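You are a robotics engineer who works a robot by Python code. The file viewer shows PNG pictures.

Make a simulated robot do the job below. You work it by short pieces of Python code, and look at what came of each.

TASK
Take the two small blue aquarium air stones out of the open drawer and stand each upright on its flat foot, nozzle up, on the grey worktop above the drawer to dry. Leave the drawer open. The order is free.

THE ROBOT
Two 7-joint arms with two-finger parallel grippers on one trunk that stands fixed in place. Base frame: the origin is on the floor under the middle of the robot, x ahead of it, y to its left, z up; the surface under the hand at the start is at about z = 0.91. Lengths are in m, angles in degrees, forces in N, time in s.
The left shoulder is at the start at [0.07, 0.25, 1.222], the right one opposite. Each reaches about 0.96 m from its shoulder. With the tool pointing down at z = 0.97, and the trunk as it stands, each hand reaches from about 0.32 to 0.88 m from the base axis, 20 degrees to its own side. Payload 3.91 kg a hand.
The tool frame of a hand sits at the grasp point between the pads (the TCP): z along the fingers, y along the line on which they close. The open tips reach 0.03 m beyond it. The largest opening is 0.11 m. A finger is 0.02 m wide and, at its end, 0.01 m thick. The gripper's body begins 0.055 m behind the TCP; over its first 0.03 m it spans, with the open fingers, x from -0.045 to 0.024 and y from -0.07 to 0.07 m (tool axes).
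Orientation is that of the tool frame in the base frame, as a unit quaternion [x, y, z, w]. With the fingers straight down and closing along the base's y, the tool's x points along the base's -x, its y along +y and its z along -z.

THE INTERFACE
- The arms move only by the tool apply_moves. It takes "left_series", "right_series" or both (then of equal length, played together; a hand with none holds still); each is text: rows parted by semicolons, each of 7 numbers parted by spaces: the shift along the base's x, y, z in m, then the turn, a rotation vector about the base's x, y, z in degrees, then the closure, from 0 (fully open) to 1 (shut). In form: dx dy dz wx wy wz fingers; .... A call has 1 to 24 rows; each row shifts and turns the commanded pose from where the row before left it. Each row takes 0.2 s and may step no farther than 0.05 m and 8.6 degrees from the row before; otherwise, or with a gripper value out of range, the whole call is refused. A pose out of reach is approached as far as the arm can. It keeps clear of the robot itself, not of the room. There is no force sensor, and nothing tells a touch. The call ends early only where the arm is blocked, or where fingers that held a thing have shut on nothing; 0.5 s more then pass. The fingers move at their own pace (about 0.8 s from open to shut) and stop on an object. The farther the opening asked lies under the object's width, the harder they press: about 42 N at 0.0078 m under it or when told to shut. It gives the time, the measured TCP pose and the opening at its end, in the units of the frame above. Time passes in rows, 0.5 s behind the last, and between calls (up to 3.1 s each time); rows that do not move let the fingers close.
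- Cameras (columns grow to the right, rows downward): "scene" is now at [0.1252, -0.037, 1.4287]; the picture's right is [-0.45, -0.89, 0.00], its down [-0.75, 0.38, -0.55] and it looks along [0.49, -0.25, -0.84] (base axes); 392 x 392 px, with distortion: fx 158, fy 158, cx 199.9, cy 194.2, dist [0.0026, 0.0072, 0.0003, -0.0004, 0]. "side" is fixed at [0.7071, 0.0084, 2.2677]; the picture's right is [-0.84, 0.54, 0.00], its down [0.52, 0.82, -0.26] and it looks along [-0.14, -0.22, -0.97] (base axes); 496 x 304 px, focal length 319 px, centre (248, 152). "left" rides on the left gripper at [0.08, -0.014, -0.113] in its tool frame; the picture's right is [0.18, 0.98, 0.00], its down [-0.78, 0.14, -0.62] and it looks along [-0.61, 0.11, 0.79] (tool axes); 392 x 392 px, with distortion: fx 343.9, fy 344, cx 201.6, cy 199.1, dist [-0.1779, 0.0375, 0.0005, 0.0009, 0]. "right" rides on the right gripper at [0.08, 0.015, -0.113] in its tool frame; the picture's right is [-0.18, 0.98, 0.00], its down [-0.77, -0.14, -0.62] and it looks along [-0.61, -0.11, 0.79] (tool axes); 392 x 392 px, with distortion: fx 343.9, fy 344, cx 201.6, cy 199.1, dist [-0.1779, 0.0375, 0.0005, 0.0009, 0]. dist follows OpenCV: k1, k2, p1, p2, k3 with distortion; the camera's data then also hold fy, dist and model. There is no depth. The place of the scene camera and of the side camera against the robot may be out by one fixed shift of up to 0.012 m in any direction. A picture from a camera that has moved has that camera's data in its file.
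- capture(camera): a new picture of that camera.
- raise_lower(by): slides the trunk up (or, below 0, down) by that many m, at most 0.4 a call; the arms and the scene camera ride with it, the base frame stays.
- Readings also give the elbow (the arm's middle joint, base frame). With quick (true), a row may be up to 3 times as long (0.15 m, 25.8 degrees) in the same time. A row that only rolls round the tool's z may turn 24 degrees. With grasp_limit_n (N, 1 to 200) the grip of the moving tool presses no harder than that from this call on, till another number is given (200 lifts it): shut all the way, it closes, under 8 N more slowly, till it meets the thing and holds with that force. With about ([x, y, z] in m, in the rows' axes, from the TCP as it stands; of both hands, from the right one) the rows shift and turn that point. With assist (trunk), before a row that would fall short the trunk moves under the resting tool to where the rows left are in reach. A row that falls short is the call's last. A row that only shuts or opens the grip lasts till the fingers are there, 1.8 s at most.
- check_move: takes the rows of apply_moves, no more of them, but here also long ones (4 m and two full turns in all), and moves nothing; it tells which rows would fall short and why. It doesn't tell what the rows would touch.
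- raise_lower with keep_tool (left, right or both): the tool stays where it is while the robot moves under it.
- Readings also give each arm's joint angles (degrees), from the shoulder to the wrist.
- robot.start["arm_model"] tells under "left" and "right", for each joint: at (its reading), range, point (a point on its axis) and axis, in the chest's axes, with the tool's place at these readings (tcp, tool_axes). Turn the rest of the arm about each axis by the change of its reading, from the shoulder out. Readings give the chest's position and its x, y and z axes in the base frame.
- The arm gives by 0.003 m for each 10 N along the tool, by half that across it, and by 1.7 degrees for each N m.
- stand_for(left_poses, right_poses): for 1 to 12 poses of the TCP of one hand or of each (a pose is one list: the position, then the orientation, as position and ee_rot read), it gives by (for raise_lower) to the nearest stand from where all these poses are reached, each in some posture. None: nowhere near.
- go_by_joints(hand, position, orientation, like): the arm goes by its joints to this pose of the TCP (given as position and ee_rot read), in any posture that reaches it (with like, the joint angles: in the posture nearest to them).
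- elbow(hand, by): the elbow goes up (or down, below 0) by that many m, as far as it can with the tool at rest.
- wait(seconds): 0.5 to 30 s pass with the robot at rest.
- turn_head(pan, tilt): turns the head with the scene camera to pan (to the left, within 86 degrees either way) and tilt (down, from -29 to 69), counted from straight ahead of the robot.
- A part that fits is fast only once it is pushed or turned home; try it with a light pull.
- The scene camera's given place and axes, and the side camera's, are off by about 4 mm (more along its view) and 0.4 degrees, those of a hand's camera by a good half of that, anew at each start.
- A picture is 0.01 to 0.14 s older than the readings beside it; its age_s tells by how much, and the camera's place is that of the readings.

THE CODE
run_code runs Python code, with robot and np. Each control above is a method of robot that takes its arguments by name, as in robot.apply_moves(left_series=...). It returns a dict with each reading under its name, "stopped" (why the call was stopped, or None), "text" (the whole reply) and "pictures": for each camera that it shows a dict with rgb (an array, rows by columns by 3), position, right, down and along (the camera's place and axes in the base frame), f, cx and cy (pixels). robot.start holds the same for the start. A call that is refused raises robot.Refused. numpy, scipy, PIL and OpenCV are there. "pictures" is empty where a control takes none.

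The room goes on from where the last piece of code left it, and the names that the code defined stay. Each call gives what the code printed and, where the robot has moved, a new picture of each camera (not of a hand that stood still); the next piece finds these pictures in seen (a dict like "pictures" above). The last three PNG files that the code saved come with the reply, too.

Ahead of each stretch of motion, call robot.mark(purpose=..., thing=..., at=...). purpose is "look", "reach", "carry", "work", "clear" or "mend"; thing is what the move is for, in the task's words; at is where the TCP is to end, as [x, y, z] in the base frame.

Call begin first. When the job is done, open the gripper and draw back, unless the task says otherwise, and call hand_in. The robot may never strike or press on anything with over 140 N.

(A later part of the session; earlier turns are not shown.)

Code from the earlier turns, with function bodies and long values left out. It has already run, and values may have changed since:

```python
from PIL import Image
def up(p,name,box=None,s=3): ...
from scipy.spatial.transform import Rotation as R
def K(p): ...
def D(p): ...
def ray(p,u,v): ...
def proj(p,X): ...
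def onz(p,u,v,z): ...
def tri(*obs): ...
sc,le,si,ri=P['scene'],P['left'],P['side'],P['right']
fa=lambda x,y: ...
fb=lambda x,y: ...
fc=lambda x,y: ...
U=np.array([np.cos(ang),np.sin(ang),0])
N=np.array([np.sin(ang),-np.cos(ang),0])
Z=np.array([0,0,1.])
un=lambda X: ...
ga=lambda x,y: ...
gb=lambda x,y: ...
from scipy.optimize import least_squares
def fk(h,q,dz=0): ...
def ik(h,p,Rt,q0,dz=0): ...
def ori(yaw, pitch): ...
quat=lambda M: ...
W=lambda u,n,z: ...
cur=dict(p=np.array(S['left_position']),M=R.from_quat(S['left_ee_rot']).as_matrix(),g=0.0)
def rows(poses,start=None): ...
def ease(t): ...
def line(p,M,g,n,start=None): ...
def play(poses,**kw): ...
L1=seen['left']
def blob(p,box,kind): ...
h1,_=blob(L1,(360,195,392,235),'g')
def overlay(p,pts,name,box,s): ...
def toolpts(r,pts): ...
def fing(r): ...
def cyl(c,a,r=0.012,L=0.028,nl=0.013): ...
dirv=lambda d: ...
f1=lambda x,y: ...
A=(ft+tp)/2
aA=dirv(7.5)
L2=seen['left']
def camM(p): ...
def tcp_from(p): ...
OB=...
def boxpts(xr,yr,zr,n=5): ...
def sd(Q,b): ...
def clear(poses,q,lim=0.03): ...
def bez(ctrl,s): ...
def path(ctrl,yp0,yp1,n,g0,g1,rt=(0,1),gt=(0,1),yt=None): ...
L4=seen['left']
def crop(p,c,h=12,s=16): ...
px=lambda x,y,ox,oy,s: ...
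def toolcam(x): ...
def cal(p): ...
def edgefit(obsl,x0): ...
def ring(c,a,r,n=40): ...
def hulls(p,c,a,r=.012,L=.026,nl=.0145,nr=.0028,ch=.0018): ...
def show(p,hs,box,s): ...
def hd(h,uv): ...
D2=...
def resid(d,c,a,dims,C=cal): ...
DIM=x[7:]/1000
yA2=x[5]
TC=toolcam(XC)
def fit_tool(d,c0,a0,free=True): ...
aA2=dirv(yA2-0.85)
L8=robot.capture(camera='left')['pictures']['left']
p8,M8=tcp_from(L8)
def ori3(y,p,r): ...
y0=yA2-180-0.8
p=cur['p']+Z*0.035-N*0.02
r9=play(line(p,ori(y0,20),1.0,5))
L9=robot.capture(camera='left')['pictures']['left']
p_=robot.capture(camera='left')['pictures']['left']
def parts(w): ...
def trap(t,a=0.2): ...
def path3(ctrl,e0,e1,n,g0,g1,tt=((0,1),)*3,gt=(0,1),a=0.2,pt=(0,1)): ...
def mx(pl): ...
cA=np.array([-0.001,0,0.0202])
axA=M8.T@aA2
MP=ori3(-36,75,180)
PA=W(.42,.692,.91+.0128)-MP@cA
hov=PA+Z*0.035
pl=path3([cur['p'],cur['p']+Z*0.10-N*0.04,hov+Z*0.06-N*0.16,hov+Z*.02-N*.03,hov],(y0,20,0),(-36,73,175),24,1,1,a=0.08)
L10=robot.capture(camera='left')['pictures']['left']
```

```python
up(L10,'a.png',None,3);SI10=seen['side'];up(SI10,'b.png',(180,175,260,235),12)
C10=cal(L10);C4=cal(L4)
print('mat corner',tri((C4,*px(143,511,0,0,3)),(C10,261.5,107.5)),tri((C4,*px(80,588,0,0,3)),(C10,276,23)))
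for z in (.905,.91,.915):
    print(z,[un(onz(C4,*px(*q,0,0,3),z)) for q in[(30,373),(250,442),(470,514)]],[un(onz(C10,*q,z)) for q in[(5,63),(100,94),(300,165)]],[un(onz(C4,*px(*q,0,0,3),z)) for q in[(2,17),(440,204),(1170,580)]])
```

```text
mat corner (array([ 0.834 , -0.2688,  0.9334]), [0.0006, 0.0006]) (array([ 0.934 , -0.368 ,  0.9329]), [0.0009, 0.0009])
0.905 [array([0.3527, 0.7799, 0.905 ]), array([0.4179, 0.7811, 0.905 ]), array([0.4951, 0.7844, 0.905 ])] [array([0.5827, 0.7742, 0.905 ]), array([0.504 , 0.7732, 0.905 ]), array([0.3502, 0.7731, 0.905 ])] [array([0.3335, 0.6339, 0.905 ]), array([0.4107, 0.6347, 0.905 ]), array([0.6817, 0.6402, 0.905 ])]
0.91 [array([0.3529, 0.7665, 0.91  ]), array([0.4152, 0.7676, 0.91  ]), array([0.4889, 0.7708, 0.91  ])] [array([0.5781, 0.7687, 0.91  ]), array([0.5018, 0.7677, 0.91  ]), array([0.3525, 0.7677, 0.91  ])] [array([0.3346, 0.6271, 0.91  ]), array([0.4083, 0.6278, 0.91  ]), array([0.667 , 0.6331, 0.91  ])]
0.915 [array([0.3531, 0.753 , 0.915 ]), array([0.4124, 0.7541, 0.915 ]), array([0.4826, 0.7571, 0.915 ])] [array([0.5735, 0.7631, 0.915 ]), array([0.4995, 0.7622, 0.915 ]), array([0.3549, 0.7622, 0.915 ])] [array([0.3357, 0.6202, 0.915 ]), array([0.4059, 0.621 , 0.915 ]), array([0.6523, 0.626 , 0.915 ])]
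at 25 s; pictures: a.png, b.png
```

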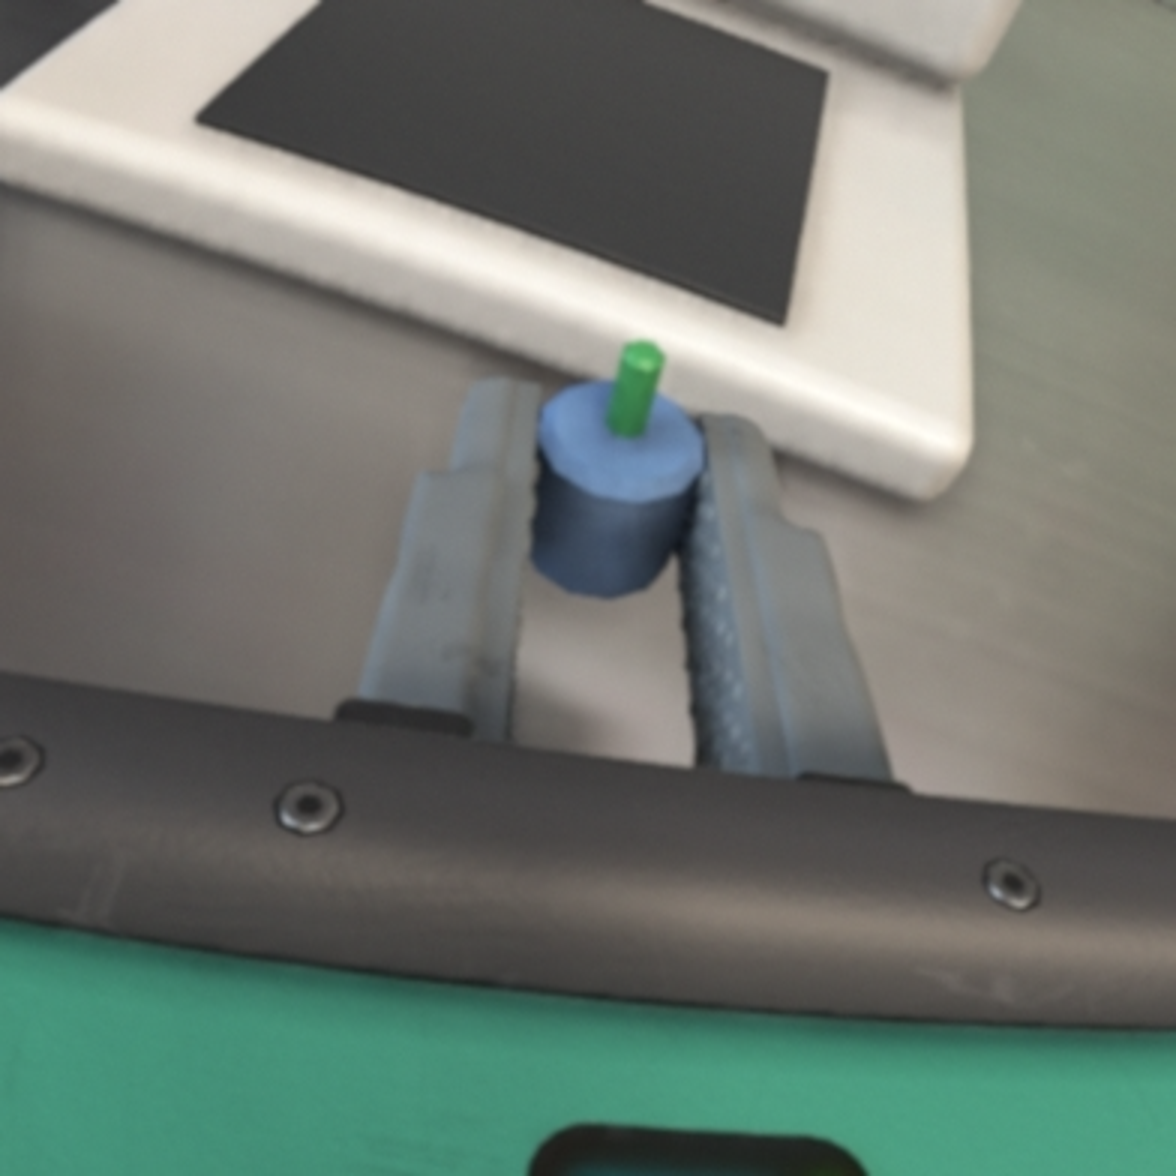

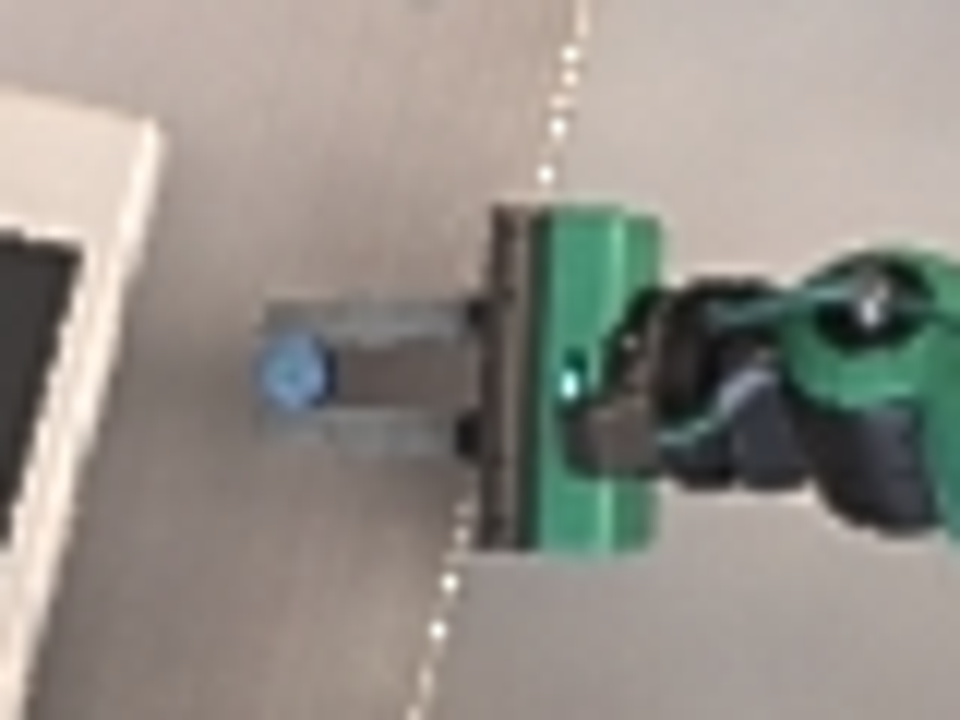

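```python
p10,M10=tcp_from(L10);off=p10-cur['p'];print(off,R.from_matrix(M10@cur['M'].T).as_rotvec(degrees=True))
PA=W(.42,.690,.909+.0128)-MP@cA
tgt=PA-Z*off[2]
pl=path3([cur['p'],tgt+Z*0.01,tgt],(-36,73,175),(-36,75,180),7,1,1,tt=((0,.6),)*3,a=0.4)
robot.mark(purpose='carry',thing='first blue air stone',at=list(PA))
r11=play(pl)
L11=robot.capture(camera='left')['pictures']['left'];print(blob(L11,(190,105,235,155),'g'))
p11,M11=tcp_from(L11);print(p11-cur['p'],R.from_matrix(M11@cur['M'].T).as_rotvec(degrees=True),un(p11+M11@(cA-axA*.0128)))
up(L11,'a.png',(110,80,310,260),5)
```

```text
[0.0026 0.0007 0.0018] [ 0.0897 -0.0532  0.0554]
time: 26.2
left_position: [0.7722, -0.1728, 0.9284]
left_ee_rot: [0.754, -0.243, 0.58, 0.188]
left_width: 0.0224
left_joint angles: [85.4, -3.3, -124.8, 63.2, -15.6, -31.5, -50.0]
left_elbow: [0.4657, 0.2129, 1.1787]
right_position: [0.5229, -0.4554, 1.1316]
right_ee_rot: [0.0, 1.0, 0.001, -0.001]
right_width: 0.1099
right_joint angles: [-25.2, 123.0, 19.6, 104.6, 117.1, -74.4, 23.7]
right_elbow: [0.1828, -0.584, 1.4119]
left joints allow a turn about the tool's z of: [140.0, -230.0]
trunk travel left (down, up): [-0.656, 0.284]
chest position: [0.0046, -0.0013, 1.2207]
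chest axes: [[1.0, 0.0, -0.0039], [0.0, 1.0, 0.002], [0.0039, -0.002, 1.0]]
head pan, tilt: [-26.8, 56.4]
stopped None err [0.0013 0.0002 0.0022] [-0.1735 -0.0809  0.2022]
(array([211.5057, 127.5238]), np.int32(441))
[ 0.0018 -0.      0.0026] [-0.0307 -0.1927  0.3419] [0.4214 0.6914 0.9099]
at 26 s; pictures: scene, left, side, a.png
```

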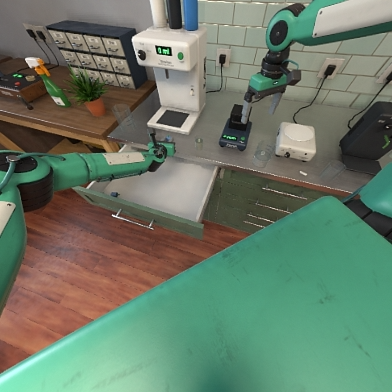

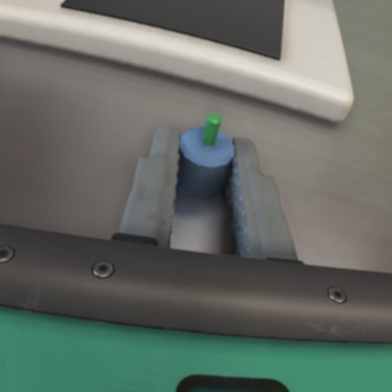

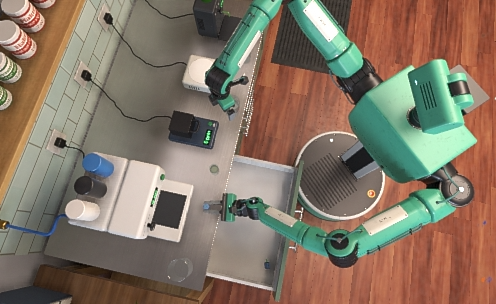

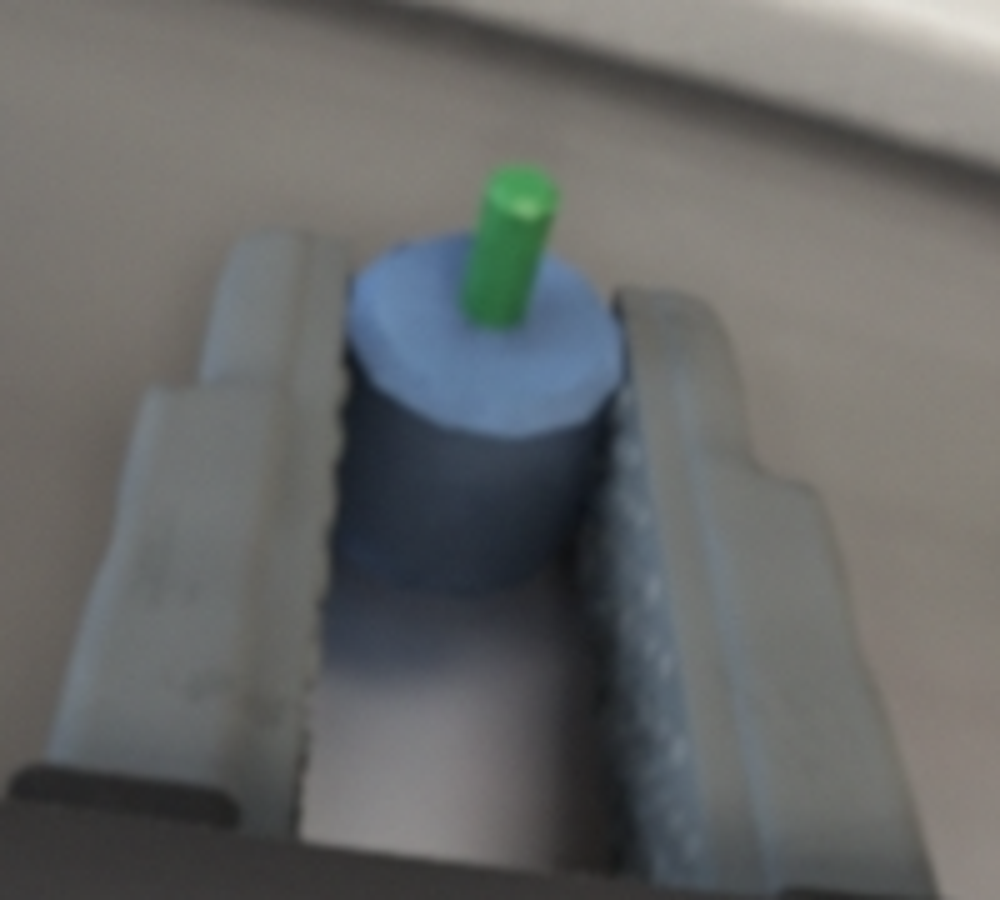

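```python
def onx(u,v,x=0.01):
    o,d=ray(TC,u,v);return o+d*(x-o[0])/d[0]
for q in [(398,168),(275,185),(233,305),(163,315),(112,460),(10,670)]: print(onx(*px(*q,70,90,5))+[0,.025,0])
for q in [(965,263),(1072,305),(1118,440),(1190,472),(1240,615),(1298,735)]: print(onx(*px(*q,70,90,5))-[0,.025,0])
DB=(le,(236,65,14),[(272,420),(370,525),(480,600),(570,545),(618,440),(520,335),(425,255)],[(222,240),(230,295),(280,245),(305,360),(352,310)])
x0=np.array([702.,158,-118])
s=least_squares(lambda y:resid(DB,np.r_[(y-100+x0)[:2]/1000,.778],dirv((y-100+x0)[2]),DIM),np.full(3,100.),diff_step=1e-4);xb=s.x-100+x0
B=np.r_[xb[:2]/1000,.778];yB=xb[2];print(B,un(B),yB,s.fun)
Cle=cal(le)
print([un(onz(Cle,*px(*q,0,0,3),.85)) for q in[(742,0),(1000,455)]],un(onz(Cle,*px(945,368,0,0,3),.7665)))
up(L1,'a.png',(262,0,392,270),4)
```

```text
[ 0.01   -0.0009  0.0289]
[ 0.01   -0.0107  0.0223]
[ 0.01   -0.0101  0.0021]
[ 0.01   -0.0148 -0.0007]
[ 0.01   -0.0139 -0.0191]
[ 0.01   -0.0147 -0.0398]
[0.01   0.0009 0.0284]
[0.01   0.0104 0.0238]
[0.01   0.0099 0.0023]
[ 0.01    0.0153 -0.0007]
[ 0.01    0.0147 -0.0183]
[ 0.01    0.0155 -0.0304]
[0.704  0.1571 0.778 ] [0.6056 0.3918 0.778 ] -117.97998988743349 [ 0.7559  0.5735  0.3751  0.013   0.401   0.5697  0.527  -0.3214 -0.123  -0.3599 -0.2896 -0.0911]
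[array([0.4805, 0.3551, 0.85  ]), array([0.6812, 0.3551, 0.85  ])] [0.6829 0.3559 0.7665]
at 26 s; pictures: a.png
```

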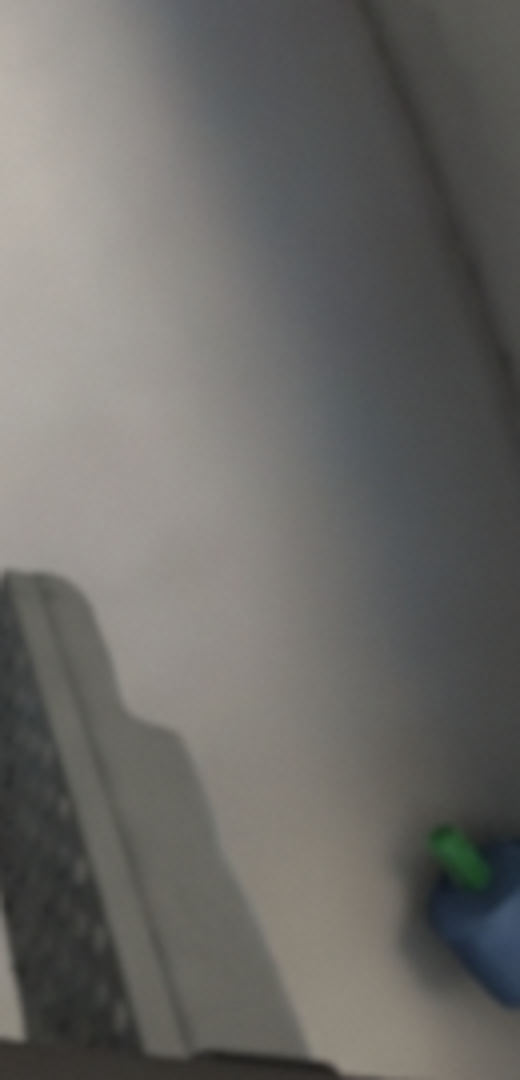

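```python
p0=cur['p'].copy();back=p0-dirv(-36)*0.05+Z*0.03
robot.mark(purpose='clear',thing='first blue air stone',at=list(back))
pl=[(p0,MP,0.76),(p0,MP,0.60)]+line(back,MP,0.55,5,dict(p=p0,M=MP,g=0.6))
r12=play(pl)
```

```text
time: 28.5
left_position: [0.7313, -0.1447, 0.9577]
left_ee_rot: [0.754, -0.245, 0.58, 0.188]
left_width: 0.0501
left_joint angles: [90.9, 2.8, -125.4, 78.9, -12.0, -38.9, -53.1]
left_elbow: [0.4729, 0.2538, 1.216]
right_position: [0.523, -0.4554, 1.1314]
right_ee_rot: [0.0, 1.0, 0.001, -0.001]
right_width: 0.1099
right_joint angles: [-25.3, 123.0, 19.6, 104.6, 117.1, -74.4, 23.7]
right_elbow: [0.1817, -0.5813, 1.4147]
left joints allow a turn about the tool's z of: [140.0, -240.0]
trunk travel left (down, up): [-0.656, 0.284]
chest position: [0.0046, -0.0011, 1.2207]
chest axes: [[1.0, 0.0, -0.0039], [0.0, 1.0, 0.0018], [0.0039, -0.0018, 1.0]]
head pan, tilt: [-26.8, 56.4]
stopped None err [ 0.0009 -0.0011  0.0015] [-0.0407 -0.124   0.0292]
at 29 s; pictures: scene, left, side
```

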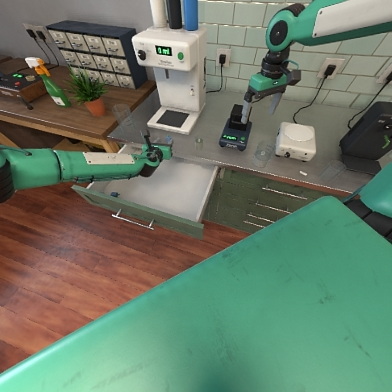

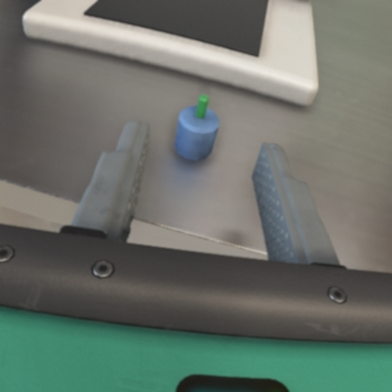

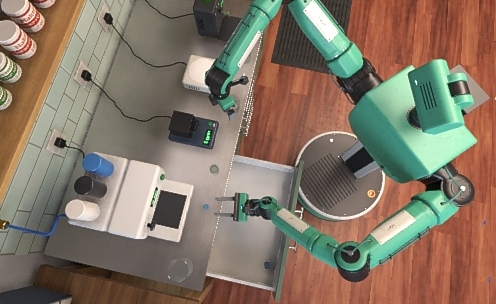

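```python
L12=seen['left']
def parts(w):
    h=w/2
    return {'fing':np.vstack([boxpts((-.01,.01),(s*h,s*(h+.0105)),(0,.029),4) for s in(-1,1)]+[boxpts((-.01,.01),(s*h,s*(h+.015)),(-.055,0.002),6) for s in(-1,1)]),
    'body':boxpts((-.024,.024),(-.059,.059),(-.1,-.055),7),'motor':boxpts((-.046,-.024),(-.02,.02),(-.11,-.055)),'cam':boxpts((.06,.115),(-.04,.01),(-.15,-.095)),
    'wrist':np.vstack([ring(np.array([0,0,z]),Z,.04 if z>-.13 else .055,16) for z in np.linspace(-.23,-.1,6)])}
OB['innerfront'][1]=(.34,.3555);OB['green'][1]=(.32,.342);OB['top'][1]=(.628,1.3);OB['stoneA']=[(.408,.434),(.678,.704),(.91,.952)]
aB=dirv(yB);MB=ori(yB,-15)
T=B-aB*0.0005+MB[:,1]*0.029;pB=T-MB[:,2]*0.03;pB[2]=0.797
gB=1-0.089/0.11
pre=pB+Z*0.04+N*0.008
pl=path3([cur['p'],cur['p']-N*0.09+Z*0.02+U*0.02,pre+Z*0.15+N*0.03,pre+Z*0.10+N*0.015,pre],(144,-75,0),(360+yB,-15,0),22,0.55,gB,tt=((0,.85),)*3,gt=(.2,.8),a=0.22)
print(mx(pl));clear(pl+[(pB,MB,gB)],r12['left_joint angles'])
print(robot.check_move(left_series=rows(pl+[(pB,MB,gB)]))['text'])
```

```text
(np.float64(0.025445930912426844), np.float64(7.8779557009988315))
0 [0.41  0.619 0.957] [  91.    2. -126.   78.  -11.  -39.  -53.] 0.0 [(0.029, 'fing', 'top')]
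1 [0.412 0.613 0.958] [  92.    2. -127.   80.   -6.  -41.  -55.] 0.0 (0.03, 'fing', 'top')
2 [0.417 0.602 0.96 ] [  94.    2. -128.   82.    2.  -44.  -57.] 0.0 (0.031, 'fing', 'top')
3 [0.425 0.588 0.963] [  97.    1. -129.   85.   12.  -48.  -60.] 0.0 (0.033, 'fing', 'top')
4 [0.439 0.57  0.966] [  99.    2. -129.   87.   22.  -52.  -62.] 0.0 (0.041, 'fing', 'top')
5 [0.456 0.552 0.969] [ 101.    2. -129.   88.   31.  -55.  -65.] 0.0 (0.052, 'fing', 'top')
6 [0.475 0.536 0.97 ] [ 102.    3. -128.   88.   39.  -57.  -67.] 0.0 (0.064, 'fing', 'top')
7 [0.495 0.52  0.97 ] [ 102.    5. -127.   87.   47.  -60.  -68.] 0.0 (0.076, 'fing', 'top')
8 [0.515 0.506 0.968] [ 102.    6. -126.   85.   54.  -62.  -70.] 0.0 (0.085, 'fing', 'top')
9 [0.533 0.493 0.965] [ 102.    7. -125.   83.   60.  -64.  -71.] 0.0 (0.093, 'fing', 'top')
10 [0.55  0.482 0.96 ] [ 101.    8. -124.   80.   66.  -66.  -72.] 0.0 (0.1, 'fing', 'top')
11 [0.565 0.472 0.954] [  99.    9. -123.   77.   71.  -69.  -73.] 0.0 (0.095, 'fing', 'green')
12 [0.578 0.463 0.945] [  98.   10. -121.   74.   75.  -70.  -72.] 0.0 (0.079, 'fing', 'green')
13 [0.588 0.456 0.935] [  96.   10. -120.   70.   80.  -72.  -71.] 0.0 (0.066, 'fing', 'green')
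14 [0.596 0.45  0.922] [  94.   11. -118.   67.   83.  -73.  -70.] 0.0 (0.055, 'fing', 'green')
15 [0.601 0.444 0.907] [  92.   11. -117.   64.   86.  -73.  -68.] 0.0 (0.042, 'fing', 'innerfront')
16 [0.605 0.439 0.89 ] [  90.   12. -117.   62.   87.  -72.  -67.] 0.0 [(0.029, 'fing', 'innerfront')]
17 [0.606 0.436 0.873] [  89.   12. -117.   61.   87.  -71.  -66.] 0.0 [(0.023, 'fing', 'innerfront')]
18 [0.607 0.433 0.858] [  87.   12. -117.   60.   87.  -70.  -66.] 0.0 [(0.018, 'fing', 'innerfront')]
19 [0.607 0.431 0.846] [  86.   12. -117.   60.   87.  -70.  -66.] 0.0 [(0.016, 'fing', 'innerfront'), (0.029, 'fing', 'green')]
20 [0.607 0.43  0.839] [  86.   12. -117.   59.   86.  -69.  -66.] 0.0 [(0.015, 'fing', 'innerfront'), (0.028, 'fing', 'green')]
21 [0.607 0.43  0.837] [  86.   12. -117.   59.   86.  -69.  -66.] 0.0 [(0.014, 'fing', 'innerfront'), (0.028, 'fing', 'green')]
22 [0.607 0.422 0.797] [  82.   11. -119.   57.   85.  -66.  -66.] 0.0 [(0.0, 'fing', 'floor'), (0.006, 'fing', 'innerfront'), (0.008, 'body', 'innerfront'), (0.02, 'fing', 'green')]
every row is in reach
at 29 s; pictures: scene, side
```

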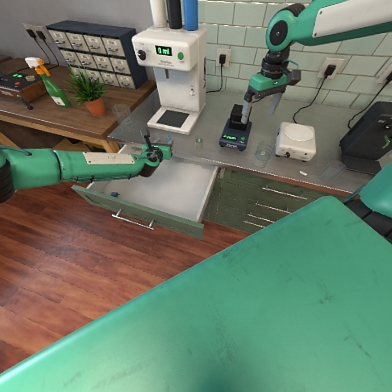

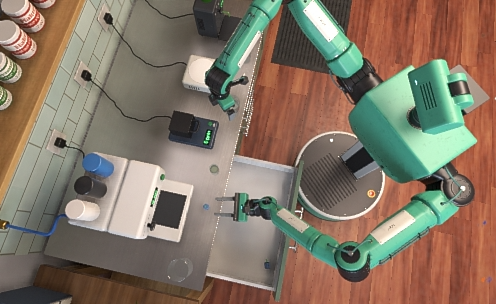

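```python
robot.mark(purpose='reach',thing='second blue air stone',at=list(pB))
r13=play(pl)
L13=robot.capture(camera='left')['pictures']['left'];C13=cal(L13);p13,M13=tcp_from(L13);print(p13-cur['p'])
hs=hulls(C13,B,aB,*DIM)+[proj(C13,[W(u,.3555,z) for u in np.linspace(.52,.68,9)]) for z in (.7665,)]+[proj(C13,[W(u,.3555,.85) for u in np.linspace(.57,.66,9)])]
Image.fromarray(show(L13,hs,(0,0,392,280),3)).save('a.png')
```

```text
time: 33.2
left_position: [0.7346, 0.13, 0.8369]
left_ee_rot: [0.851, 0.509, 0.11, -0.068]
left_width: 0.087
left_joint angles: [85.1, 12.7, -115.4, 60.4, 84.2, -70.1, -65.6]
left_elbow: [0.4618, 0.3215, 1.1803]
right_position: [0.523, -0.4553, 1.1315]
right_ee_rot: [0.0, 1.0, 0.001, -0.001]
right_width: 0.1099
right_joint angles: [-25.3, 122.9, 19.5, 104.6, 117.0, -74.3, 23.7]
right_elbow: [0.184, -0.5832, 1.4164]
left joints allow a turn about the tool's z of: [100.0, -240.0]
trunk travel left (down, up): [-0.656, 0.284]
chest position: [0.0049, -0.0021, 1.2215]
chest axes: [[1.0, 0.0, -0.0041], [0.0, 1.0, 0.0013], [0.0041, -0.0013, 1.0]]
head pan, tilt: [-26.8, 56.4]
stopped None err [ 0.0027 -0.0015 -0.0001] [-0.0229  0.2562 -0.2227]
[ 0.0005 -0.0006  0.0003]
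at 33 s; pictures: scene, left, side, a.png
```

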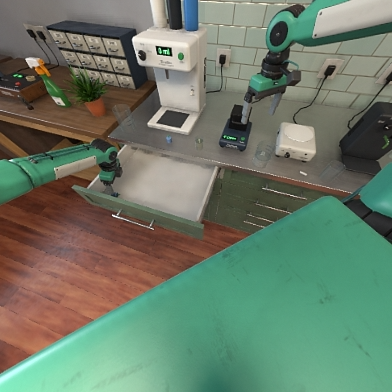

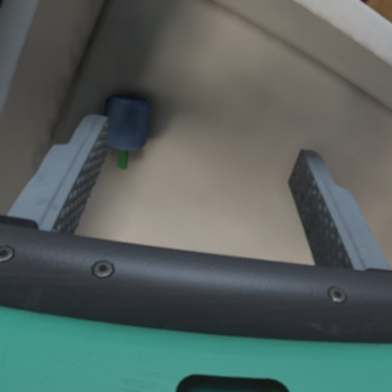

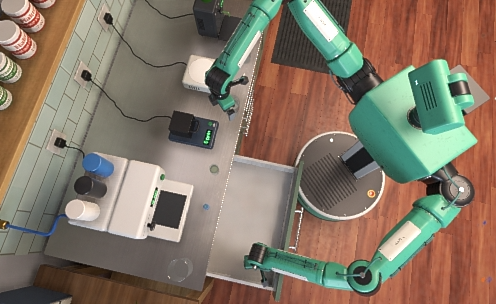

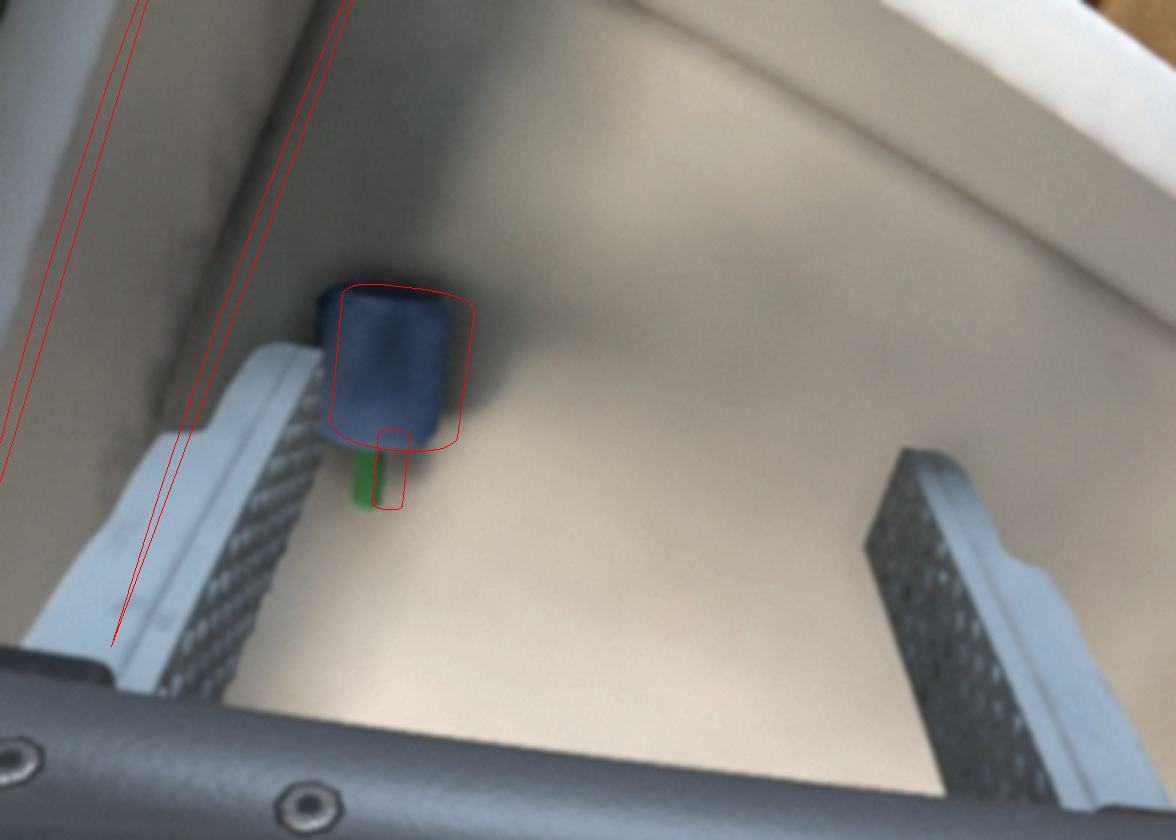

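```python
D13=(L13,(0,0,3),[(318,305),(316,335),(345,283),(400,285),(440,293),(451,315),(446,375),(438,428),(400,450),(345,447)],[(366,509),(352,495),(380,498),(356,455),(385,457)])
x0=np.array([702.,158,778,-118])
for wz in (0,5):
    def f(y):
        x=y-100+x0;return np.r_[resid(D13,x[:3]/1000,dirv(x[3]),DIM),(x[2]-778)*wz]
    s=least_squares(f,np.full(4,100.),diff_step=1e-4);xb=s.x-100+x0;print(xb,un(xb[:3]/1000),np.std(s.fun))
B=xb[:3]/1000;yB=xb[3];aB=dirv(yB)
print('wall foot',[un(onz(C13,*px(*q,0,0,3),.7663)) for q in[(320,5),(250,170),(160,410)]])
print('wall top',[un(onz(C13,*px(*q,0,0,3),.85)) for q in[(113,5),(55,185),(5,335)]])
print('left wall foot',[un(onz(C13,*px(*q,0,0,3),.7663)) for q in[(640,3),(1170,335)]])
print('finger corners',onx(*px(324,351,0,0,3)),onx(*px(905,449,0,0,3)))
Image.fromarray(show(L13,hulls(C13,B,aB,*DIM),(80,80,180,180),8)).save('a.png')
```

```text
[ 701.0984  159.0546  780.7246 -118.0477] [0.605  0.3884 0.7807] 0.3746824201426097
[ 700.4896  158.705   778.0263 -118.0308] [0.6043 0.3882 0.778 ] 0.46539483327419623
wall foot [array([0.6569, 0.3519, 0.7663]), array([0.6249, 0.3512, 0.7663]), array([0.5748, 0.3504, 0.7663])]
wall top [array([0.6453, 0.3532, 0.85  ]), array([0.6253, 0.3535, 0.85  ]), array([0.6071, 0.3528, 0.85  ])]
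left wall foot [array([0.6812, 0.403 , 0.7663]), array([0.6782, 0.5268, 0.7663])]
finger corners [ 0.01   -0.0446  0.0294] [0.01   0.0448 0.0282]
at 33 s; pictures: a.png
```

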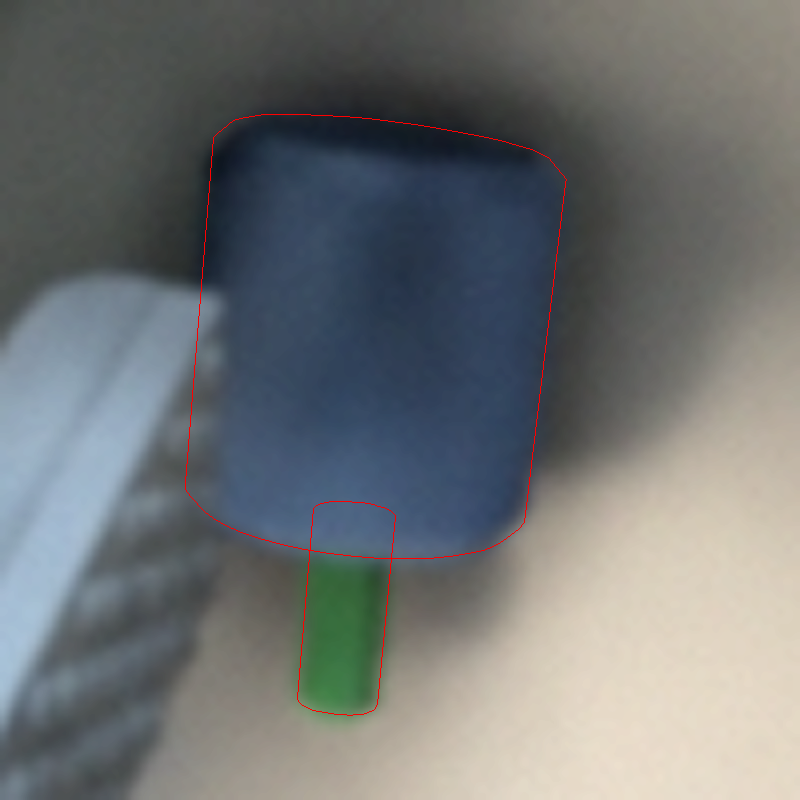

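```python
OB['innerfront'][1]=(.34,.353)
MB=ori(yB,-15);off=p13-cur['p']
T=B-aB*0.0005+MB[:,1]*0.0278;pB=T-MB[:,2]*0.03;pB[2]=0.798
tg=pB-off
above=np.r_[tg[:2],cur['p'][2]]
pl=path3([cur['p'],above-Z*0.002,above-Z*0.008,above-Z*0.015,tg],(yB,-15,0),(yB,-15,0),9,gB,gB,a=0.3)
clear(pl,r13['left_joint angles'],0.012)
robot.mark(purpose='reach',thing='second blue air stone',at=list(pB))
r14=play(pl)
L14=robot.capture(camera='left')['pictures']['left'];C14=cal(L14);p14,M14=tcp_from(L14);print(p14-cur['p'],M14.T@(B-p14))
Image.fromarray(show(L14,hulls(C14,B,aB,*DIM),(70,90,200,230),7)).save('a.png')
```

```text
0 [0.607 0.428 0.837] [  85.   12. -115.   60.   84.  -70.  -66.] 0.0 (0.015, 'fing', 'innerfront')
1 [0.606 0.424 0.836] [  85.   13. -116.   61.   84.  -70.  -65.] 0.0 [(0.011, 'fing', 'innerfront')]
2 [0.606 0.42  0.833] [  85.   13. -116.   62.   84.  -70.  -65.] 0.0 [(0.007, 'fing', 'innerfront')]
3 [0.605 0.418 0.83 ] [  85.   14. -116.   62.   83.  -69.  -64.] 0.0 [(0.005, 'fing', 'innerfront')]
4 [0.605 0.417 0.824] [  84.   14. -116.   62.   83.  -69.  -64.] 0.0 [(0.004, 'fing', 'innerfront')]
5 [0.605 0.416 0.817] [  83.   13. -116.   61.   83.  -68.  -64.] 0.0 [(0.003, 'fing', 'innerfront')]
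6 [0.605 0.416 0.808] [  83.   13. -116.   60.   83.  -68.  -65.] 0.0 [(0.003, 'fing', 'innerfront'), (0.011, 'fing', 'floor')]
7 [0.605 0.416 0.8  ] [  82.   13. -117.   59.   83.  -67.  -65.] 0.0 [(0.003, 'fing', 'innerfront'), (0.004, 'fing', 'floor'), (0.008, 'body', 'innerfront')]
8 [0.605 0.416 0.798] [  82.   12. -117.   59.   83.  -67.  -65.] 0.0 [(0.001, 'fing', 'floor'), (0.003, 'fing', 'innerfront'), (0.006, 'body', 'innerfront')]
time: 35.5
left_position: [0.7235, 0.1397, 0.7985]
left_ee_rot: [0.851, 0.509, 0.11, -0.068]
left_width: 0.087
left_joint angles: [82.5, 13.1, -117.2, 60.4, 82.8, -67.0, -64.4]
left_elbow: [0.4588, 0.3249, 1.1613]
right_position: [0.5229, -0.4553, 1.1316]
right_ee_rot: [0.0, 1.0, 0.001, -0.001]
right_width: 0.1099
right_joint angles: [-25.2, 123.0, 19.5, 104.6, 117.1, -74.4, 23.6]
right_elbow: [0.1809, -0.5819, 1.4122]
left joints allow a turn about the tool's z of: [100.0, -240.0]
trunk travel left (down, up): [-0.656, 0.284]
chest position: [0.0053, -0.0021, 1.2215]
chest axes: [[1.0, 0.0, -0.004], [0.0, 1.0, 0.0013], [0.004, -0.0013, 1.0]]
head pan, tilt: [-26.8, 56.4]
stopped None err [ 0.0024 -0.0001  0.0008] [-0.0228  0.2562 -0.1719]
[ 0.0012 -0.0009  0.0016] [ 0.0014 -0.0285  0.0225]
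at 35 s; pictures: scene, left, side, a.png
```

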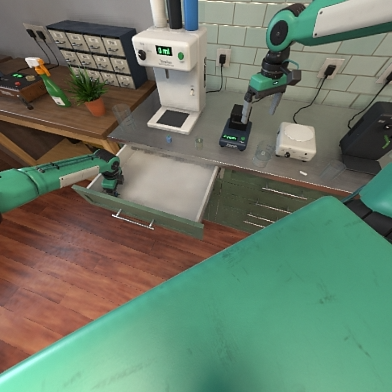

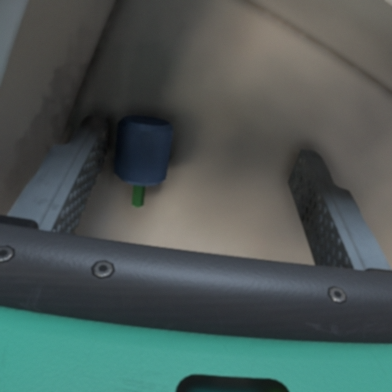

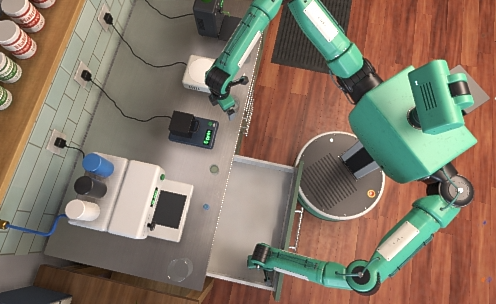

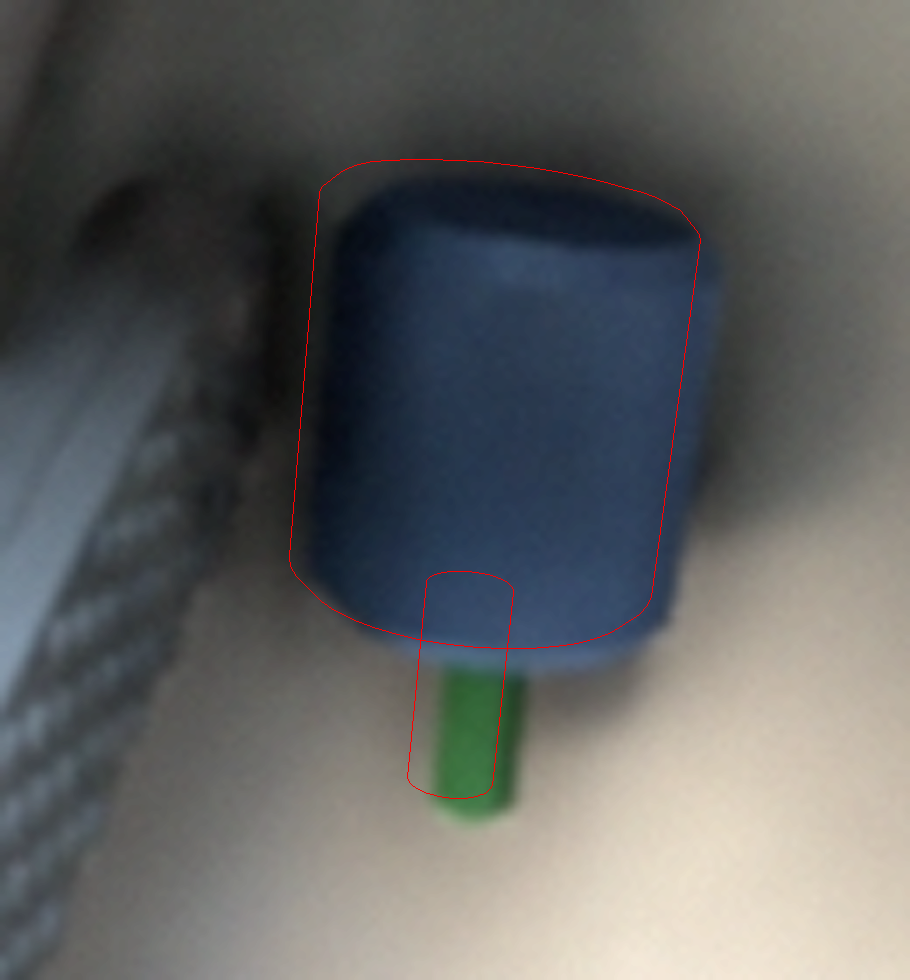

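```python
D14=(L14,(70,90,7),[(338,240),(322,400),(310,560),(350,622),(420,660),(560,675),(625,660),(668,625),(697,450),(724,270),(690,222),(600,195),(500,181),(400,183)],[(473,821),(433,790),(515,795),(441,680),(524,690)])
for fr in (False,True): print(fit_tool(D14,M14.T@(B-p14),M14.T@aB,fr))
p2,M2=tcp_from(L2);print('first try',fit_tool(D2,M2.T@(A-p2),M2.T@aA,False),p2)
g13,_=blob(L13,(105,140,140,180),'g');g14,_=blob(L14,(120,175,155,215),'g')
print(tri((C13,*g13),(C14,*g14),(cal(L1),*h1)))
c14=fit_tool(D14,M14.T@(B-p14),M14.T@aB,False)[0]
print('corner above floor',(M14@(np.array([-.01,0,.0289])-c14))[2]+DIM[0],'corner above foot',(M14@(np.array([.01,0,.0289])-c14))@aB+DIM[1]/2)
```

```text
(array([ 0.001 , -0.0269,  0.0209]), array([-0.9664,  0.0058, -0.257 ]), array([ 0.0063, -0.1219]), np.float64(0.32581660245308025))
(array([ 0.0009, -0.0269,  0.021 ]), array([-0.969 ,  0.005 , -0.2469]), array([ 0.6019, -0.0754]), np.float64(0.31848074319774927))
first try (array([ 0.002 , -0.    ,  0.0273]), array([-0.9404,  0.006 , -0.34  ]), array([-0.0008, -0.476 ]), np.float64(0.17992370884630943)) [ 0.6903 -0.0017  0.8033]
(array([0.6916, 0.1385, 0.7801]), [0.0017, 0.0008, 0.0014])
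corner above floor 0.0010780794454674485 corner above foot 0.0020931150103868576
at 35 s; pictures: none, as the robot has not moved
```

```python
p0=cur['p'].copy()
pl=[(p0,MB,g) for g in np.linspace(gB,0.73,10)[1:]]
r15=play(pl,grasp_limit_n=15)
L15=robot.capture(camera='left')['pictures']['left']
Image.fromarray(show(L15,hulls(TC,np.array([.001,.003,.021]),M14.T@aB,*DIM),(130,90,290,230),6)).save('a.png')
```

```text
time: 39.4
left_position: [0.724, 0.1398, 0.7983]
left_ee_rot: [0.848, 0.512, 0.113, -0.07]
left_width: 0.0295
left_joint angles: [82.4, 13.0, -117.0, 60.3, 82.5, -67.2, -63.9]
left_elbow: [0.4576, 0.3225, 1.1603]
right_position: [0.5229, -0.4553, 1.1316]
right_ee_rot: [0.0, 1.0, 0.001, -0.001]
right_width: 0.1099
right_joint angles: [-25.2, 123.0, 19.5, 104.6, 117.1, -74.4, 23.6]
right_elbow: [0.1809, -0.5819, 1.4122]
left joints allow a turn about the tool's z of: [100.0, -240.0]
trunk travel left (down, up): [-0.656, 0.284]
chest position: [0.0053, -0.002, 1.2215]
chest axes: [[1.0, 0.0, -0.004], [0.0, 1.0, 0.0013], [0.004, -0.0013, 1.0]]
head pan, tilt: [-26.8, 56.4]
stopped None err [ 0.0029 -0.      0.0006] [0.3323 0.0194 0.2985]
at 40 s; pictures: scene, left, side, a.png
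```

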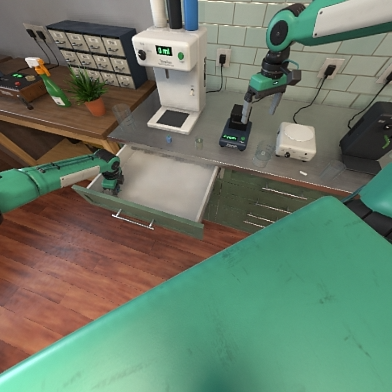

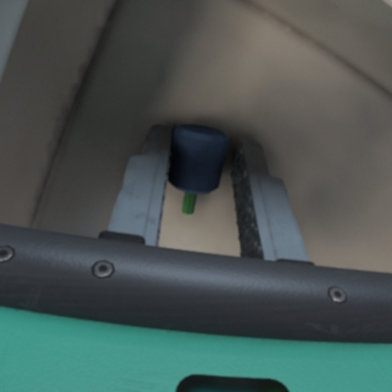

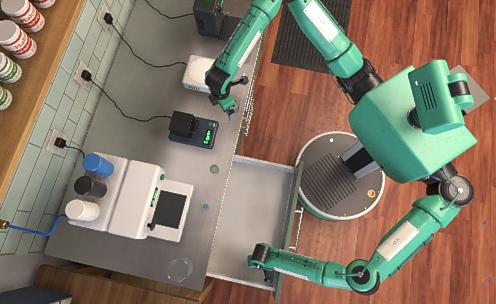

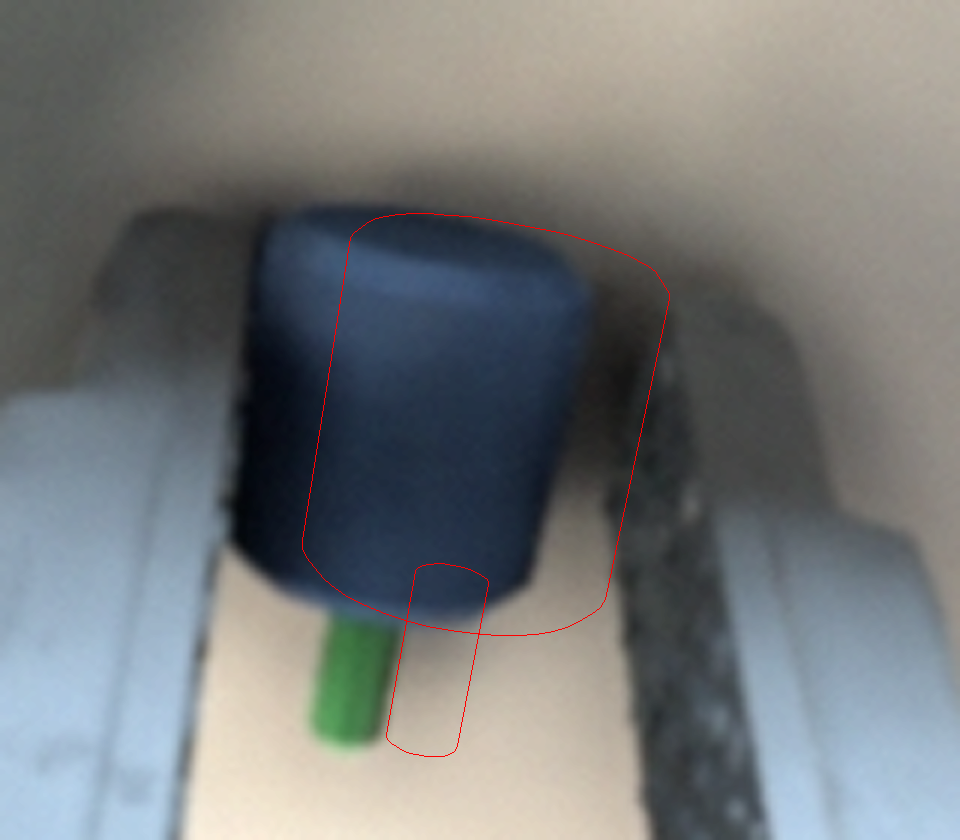

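```python
p1=p0-Z*0.0007+aB*0.0007
r16=play([(p1,MB,0.73),(p1,MB,1.0)],grasp_limit_n=15)
L16=robot.capture(camera='left')['pictures']['left'];print(blob(L16,(175,185,215,225),'g'))
if 0.02<r16['left_width']<0.0245:
    robot.mark(purpose='carry',thing='second blue air stone',at=list(W(.508,.671,.928)))
    r17=play(line(p1+Z*0.035+N*0.02,MB,1.0,5))
    L17=robot.capture(camera='left')['pictures']['left'];print(blob(L17,(175,185,215,225),'g'))
    Image.fromarray(show(L17,hulls(TC,np.array([.0015,0,.0205]),M14.T@aB,*DIM),(130,90,290,230),6)).save('a.png')
```

```text
time: 40.7
left_position: [0.7222, 0.1394, 0.7989]
left_ee_rot: [0.85, 0.51, 0.111, -0.067]
left_width: 0.0226
left_joint angles: [82.3, 13.0, -116.8, 60.3, 82.5, -67.2, -64.2]
left_elbow: [0.4597, 0.3254, 1.1566]
right_position: [0.5227, -0.4554, 1.1316]
right_ee_rot: [0.0, 1.0, 0.001, -0.001]
right_width: 0.1099
right_joint angles: [-25.2, 123.0, 19.5, 104.5, 117.1, -74.4, 23.6]
right_elbow: [0.1809, -0.5819, 1.4122]
left joints allow a turn about the tool's z of: [100.0, -240.0]
trunk travel left (down, up): [-0.656, 0.284]
chest position: [0.005, -0.0021, 1.2216]
chest axes: [[1.0, 0.0, -0.0037], [0.0, 1.0, 0.0013], [0.0037, -0.0013, 1.0]]
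head pan, tilt: [-26.8, 56.4]
stopped None err [0.0014 0.0002 0.0019] [-0.0668  0.0798 -0.0365]
(array([194.8942, 202.9279]), np.int32(208))
time: 42.3
left_position: [0.7363, 0.1237, 0.834]
left_ee_rot: [0.85, 0.51, 0.111, -0.067]
left_width: 0.0226
left_joint angles: [85.0, 11.2, -116.3, 58.6, 85.3, -69.6, -65.8]
left_elbow: [0.4622, 0.3075, 1.1768]
right_position: [0.5229, -0.4554, 1.1316]
right_ee_rot: [0.0, 1.0, 0.001, -0.001]
right_width: 0.1099
right_joint angles: [-25.1, 123.0, 19.5, 104.6, 117.1, -74.5, 23.6]
right_elbow: [0.1809, -0.5819, 1.4122]
left joints allow a turn about the tool's z of: [100.0, -240.0]
trunk travel left (down, up): [-0.656, 0.284]
chest position: [0.0054, -0.0022, 1.2211]
chest axes: [[1.0, 0.0, -0.0041], [0.0, 1.0, 0.0014], [0.0041, -0.0014, 1.0]]
head pan, tilt: [-26.8, 56.4]
stopped None err [ 0.0012 -0.0015  0.002 ] [-0.0668  0.0798 -0.0365]
(array([194.8622, 202.8724]), np.int32(196))
at 42 s; pictures: scene, left, side, a.png
```

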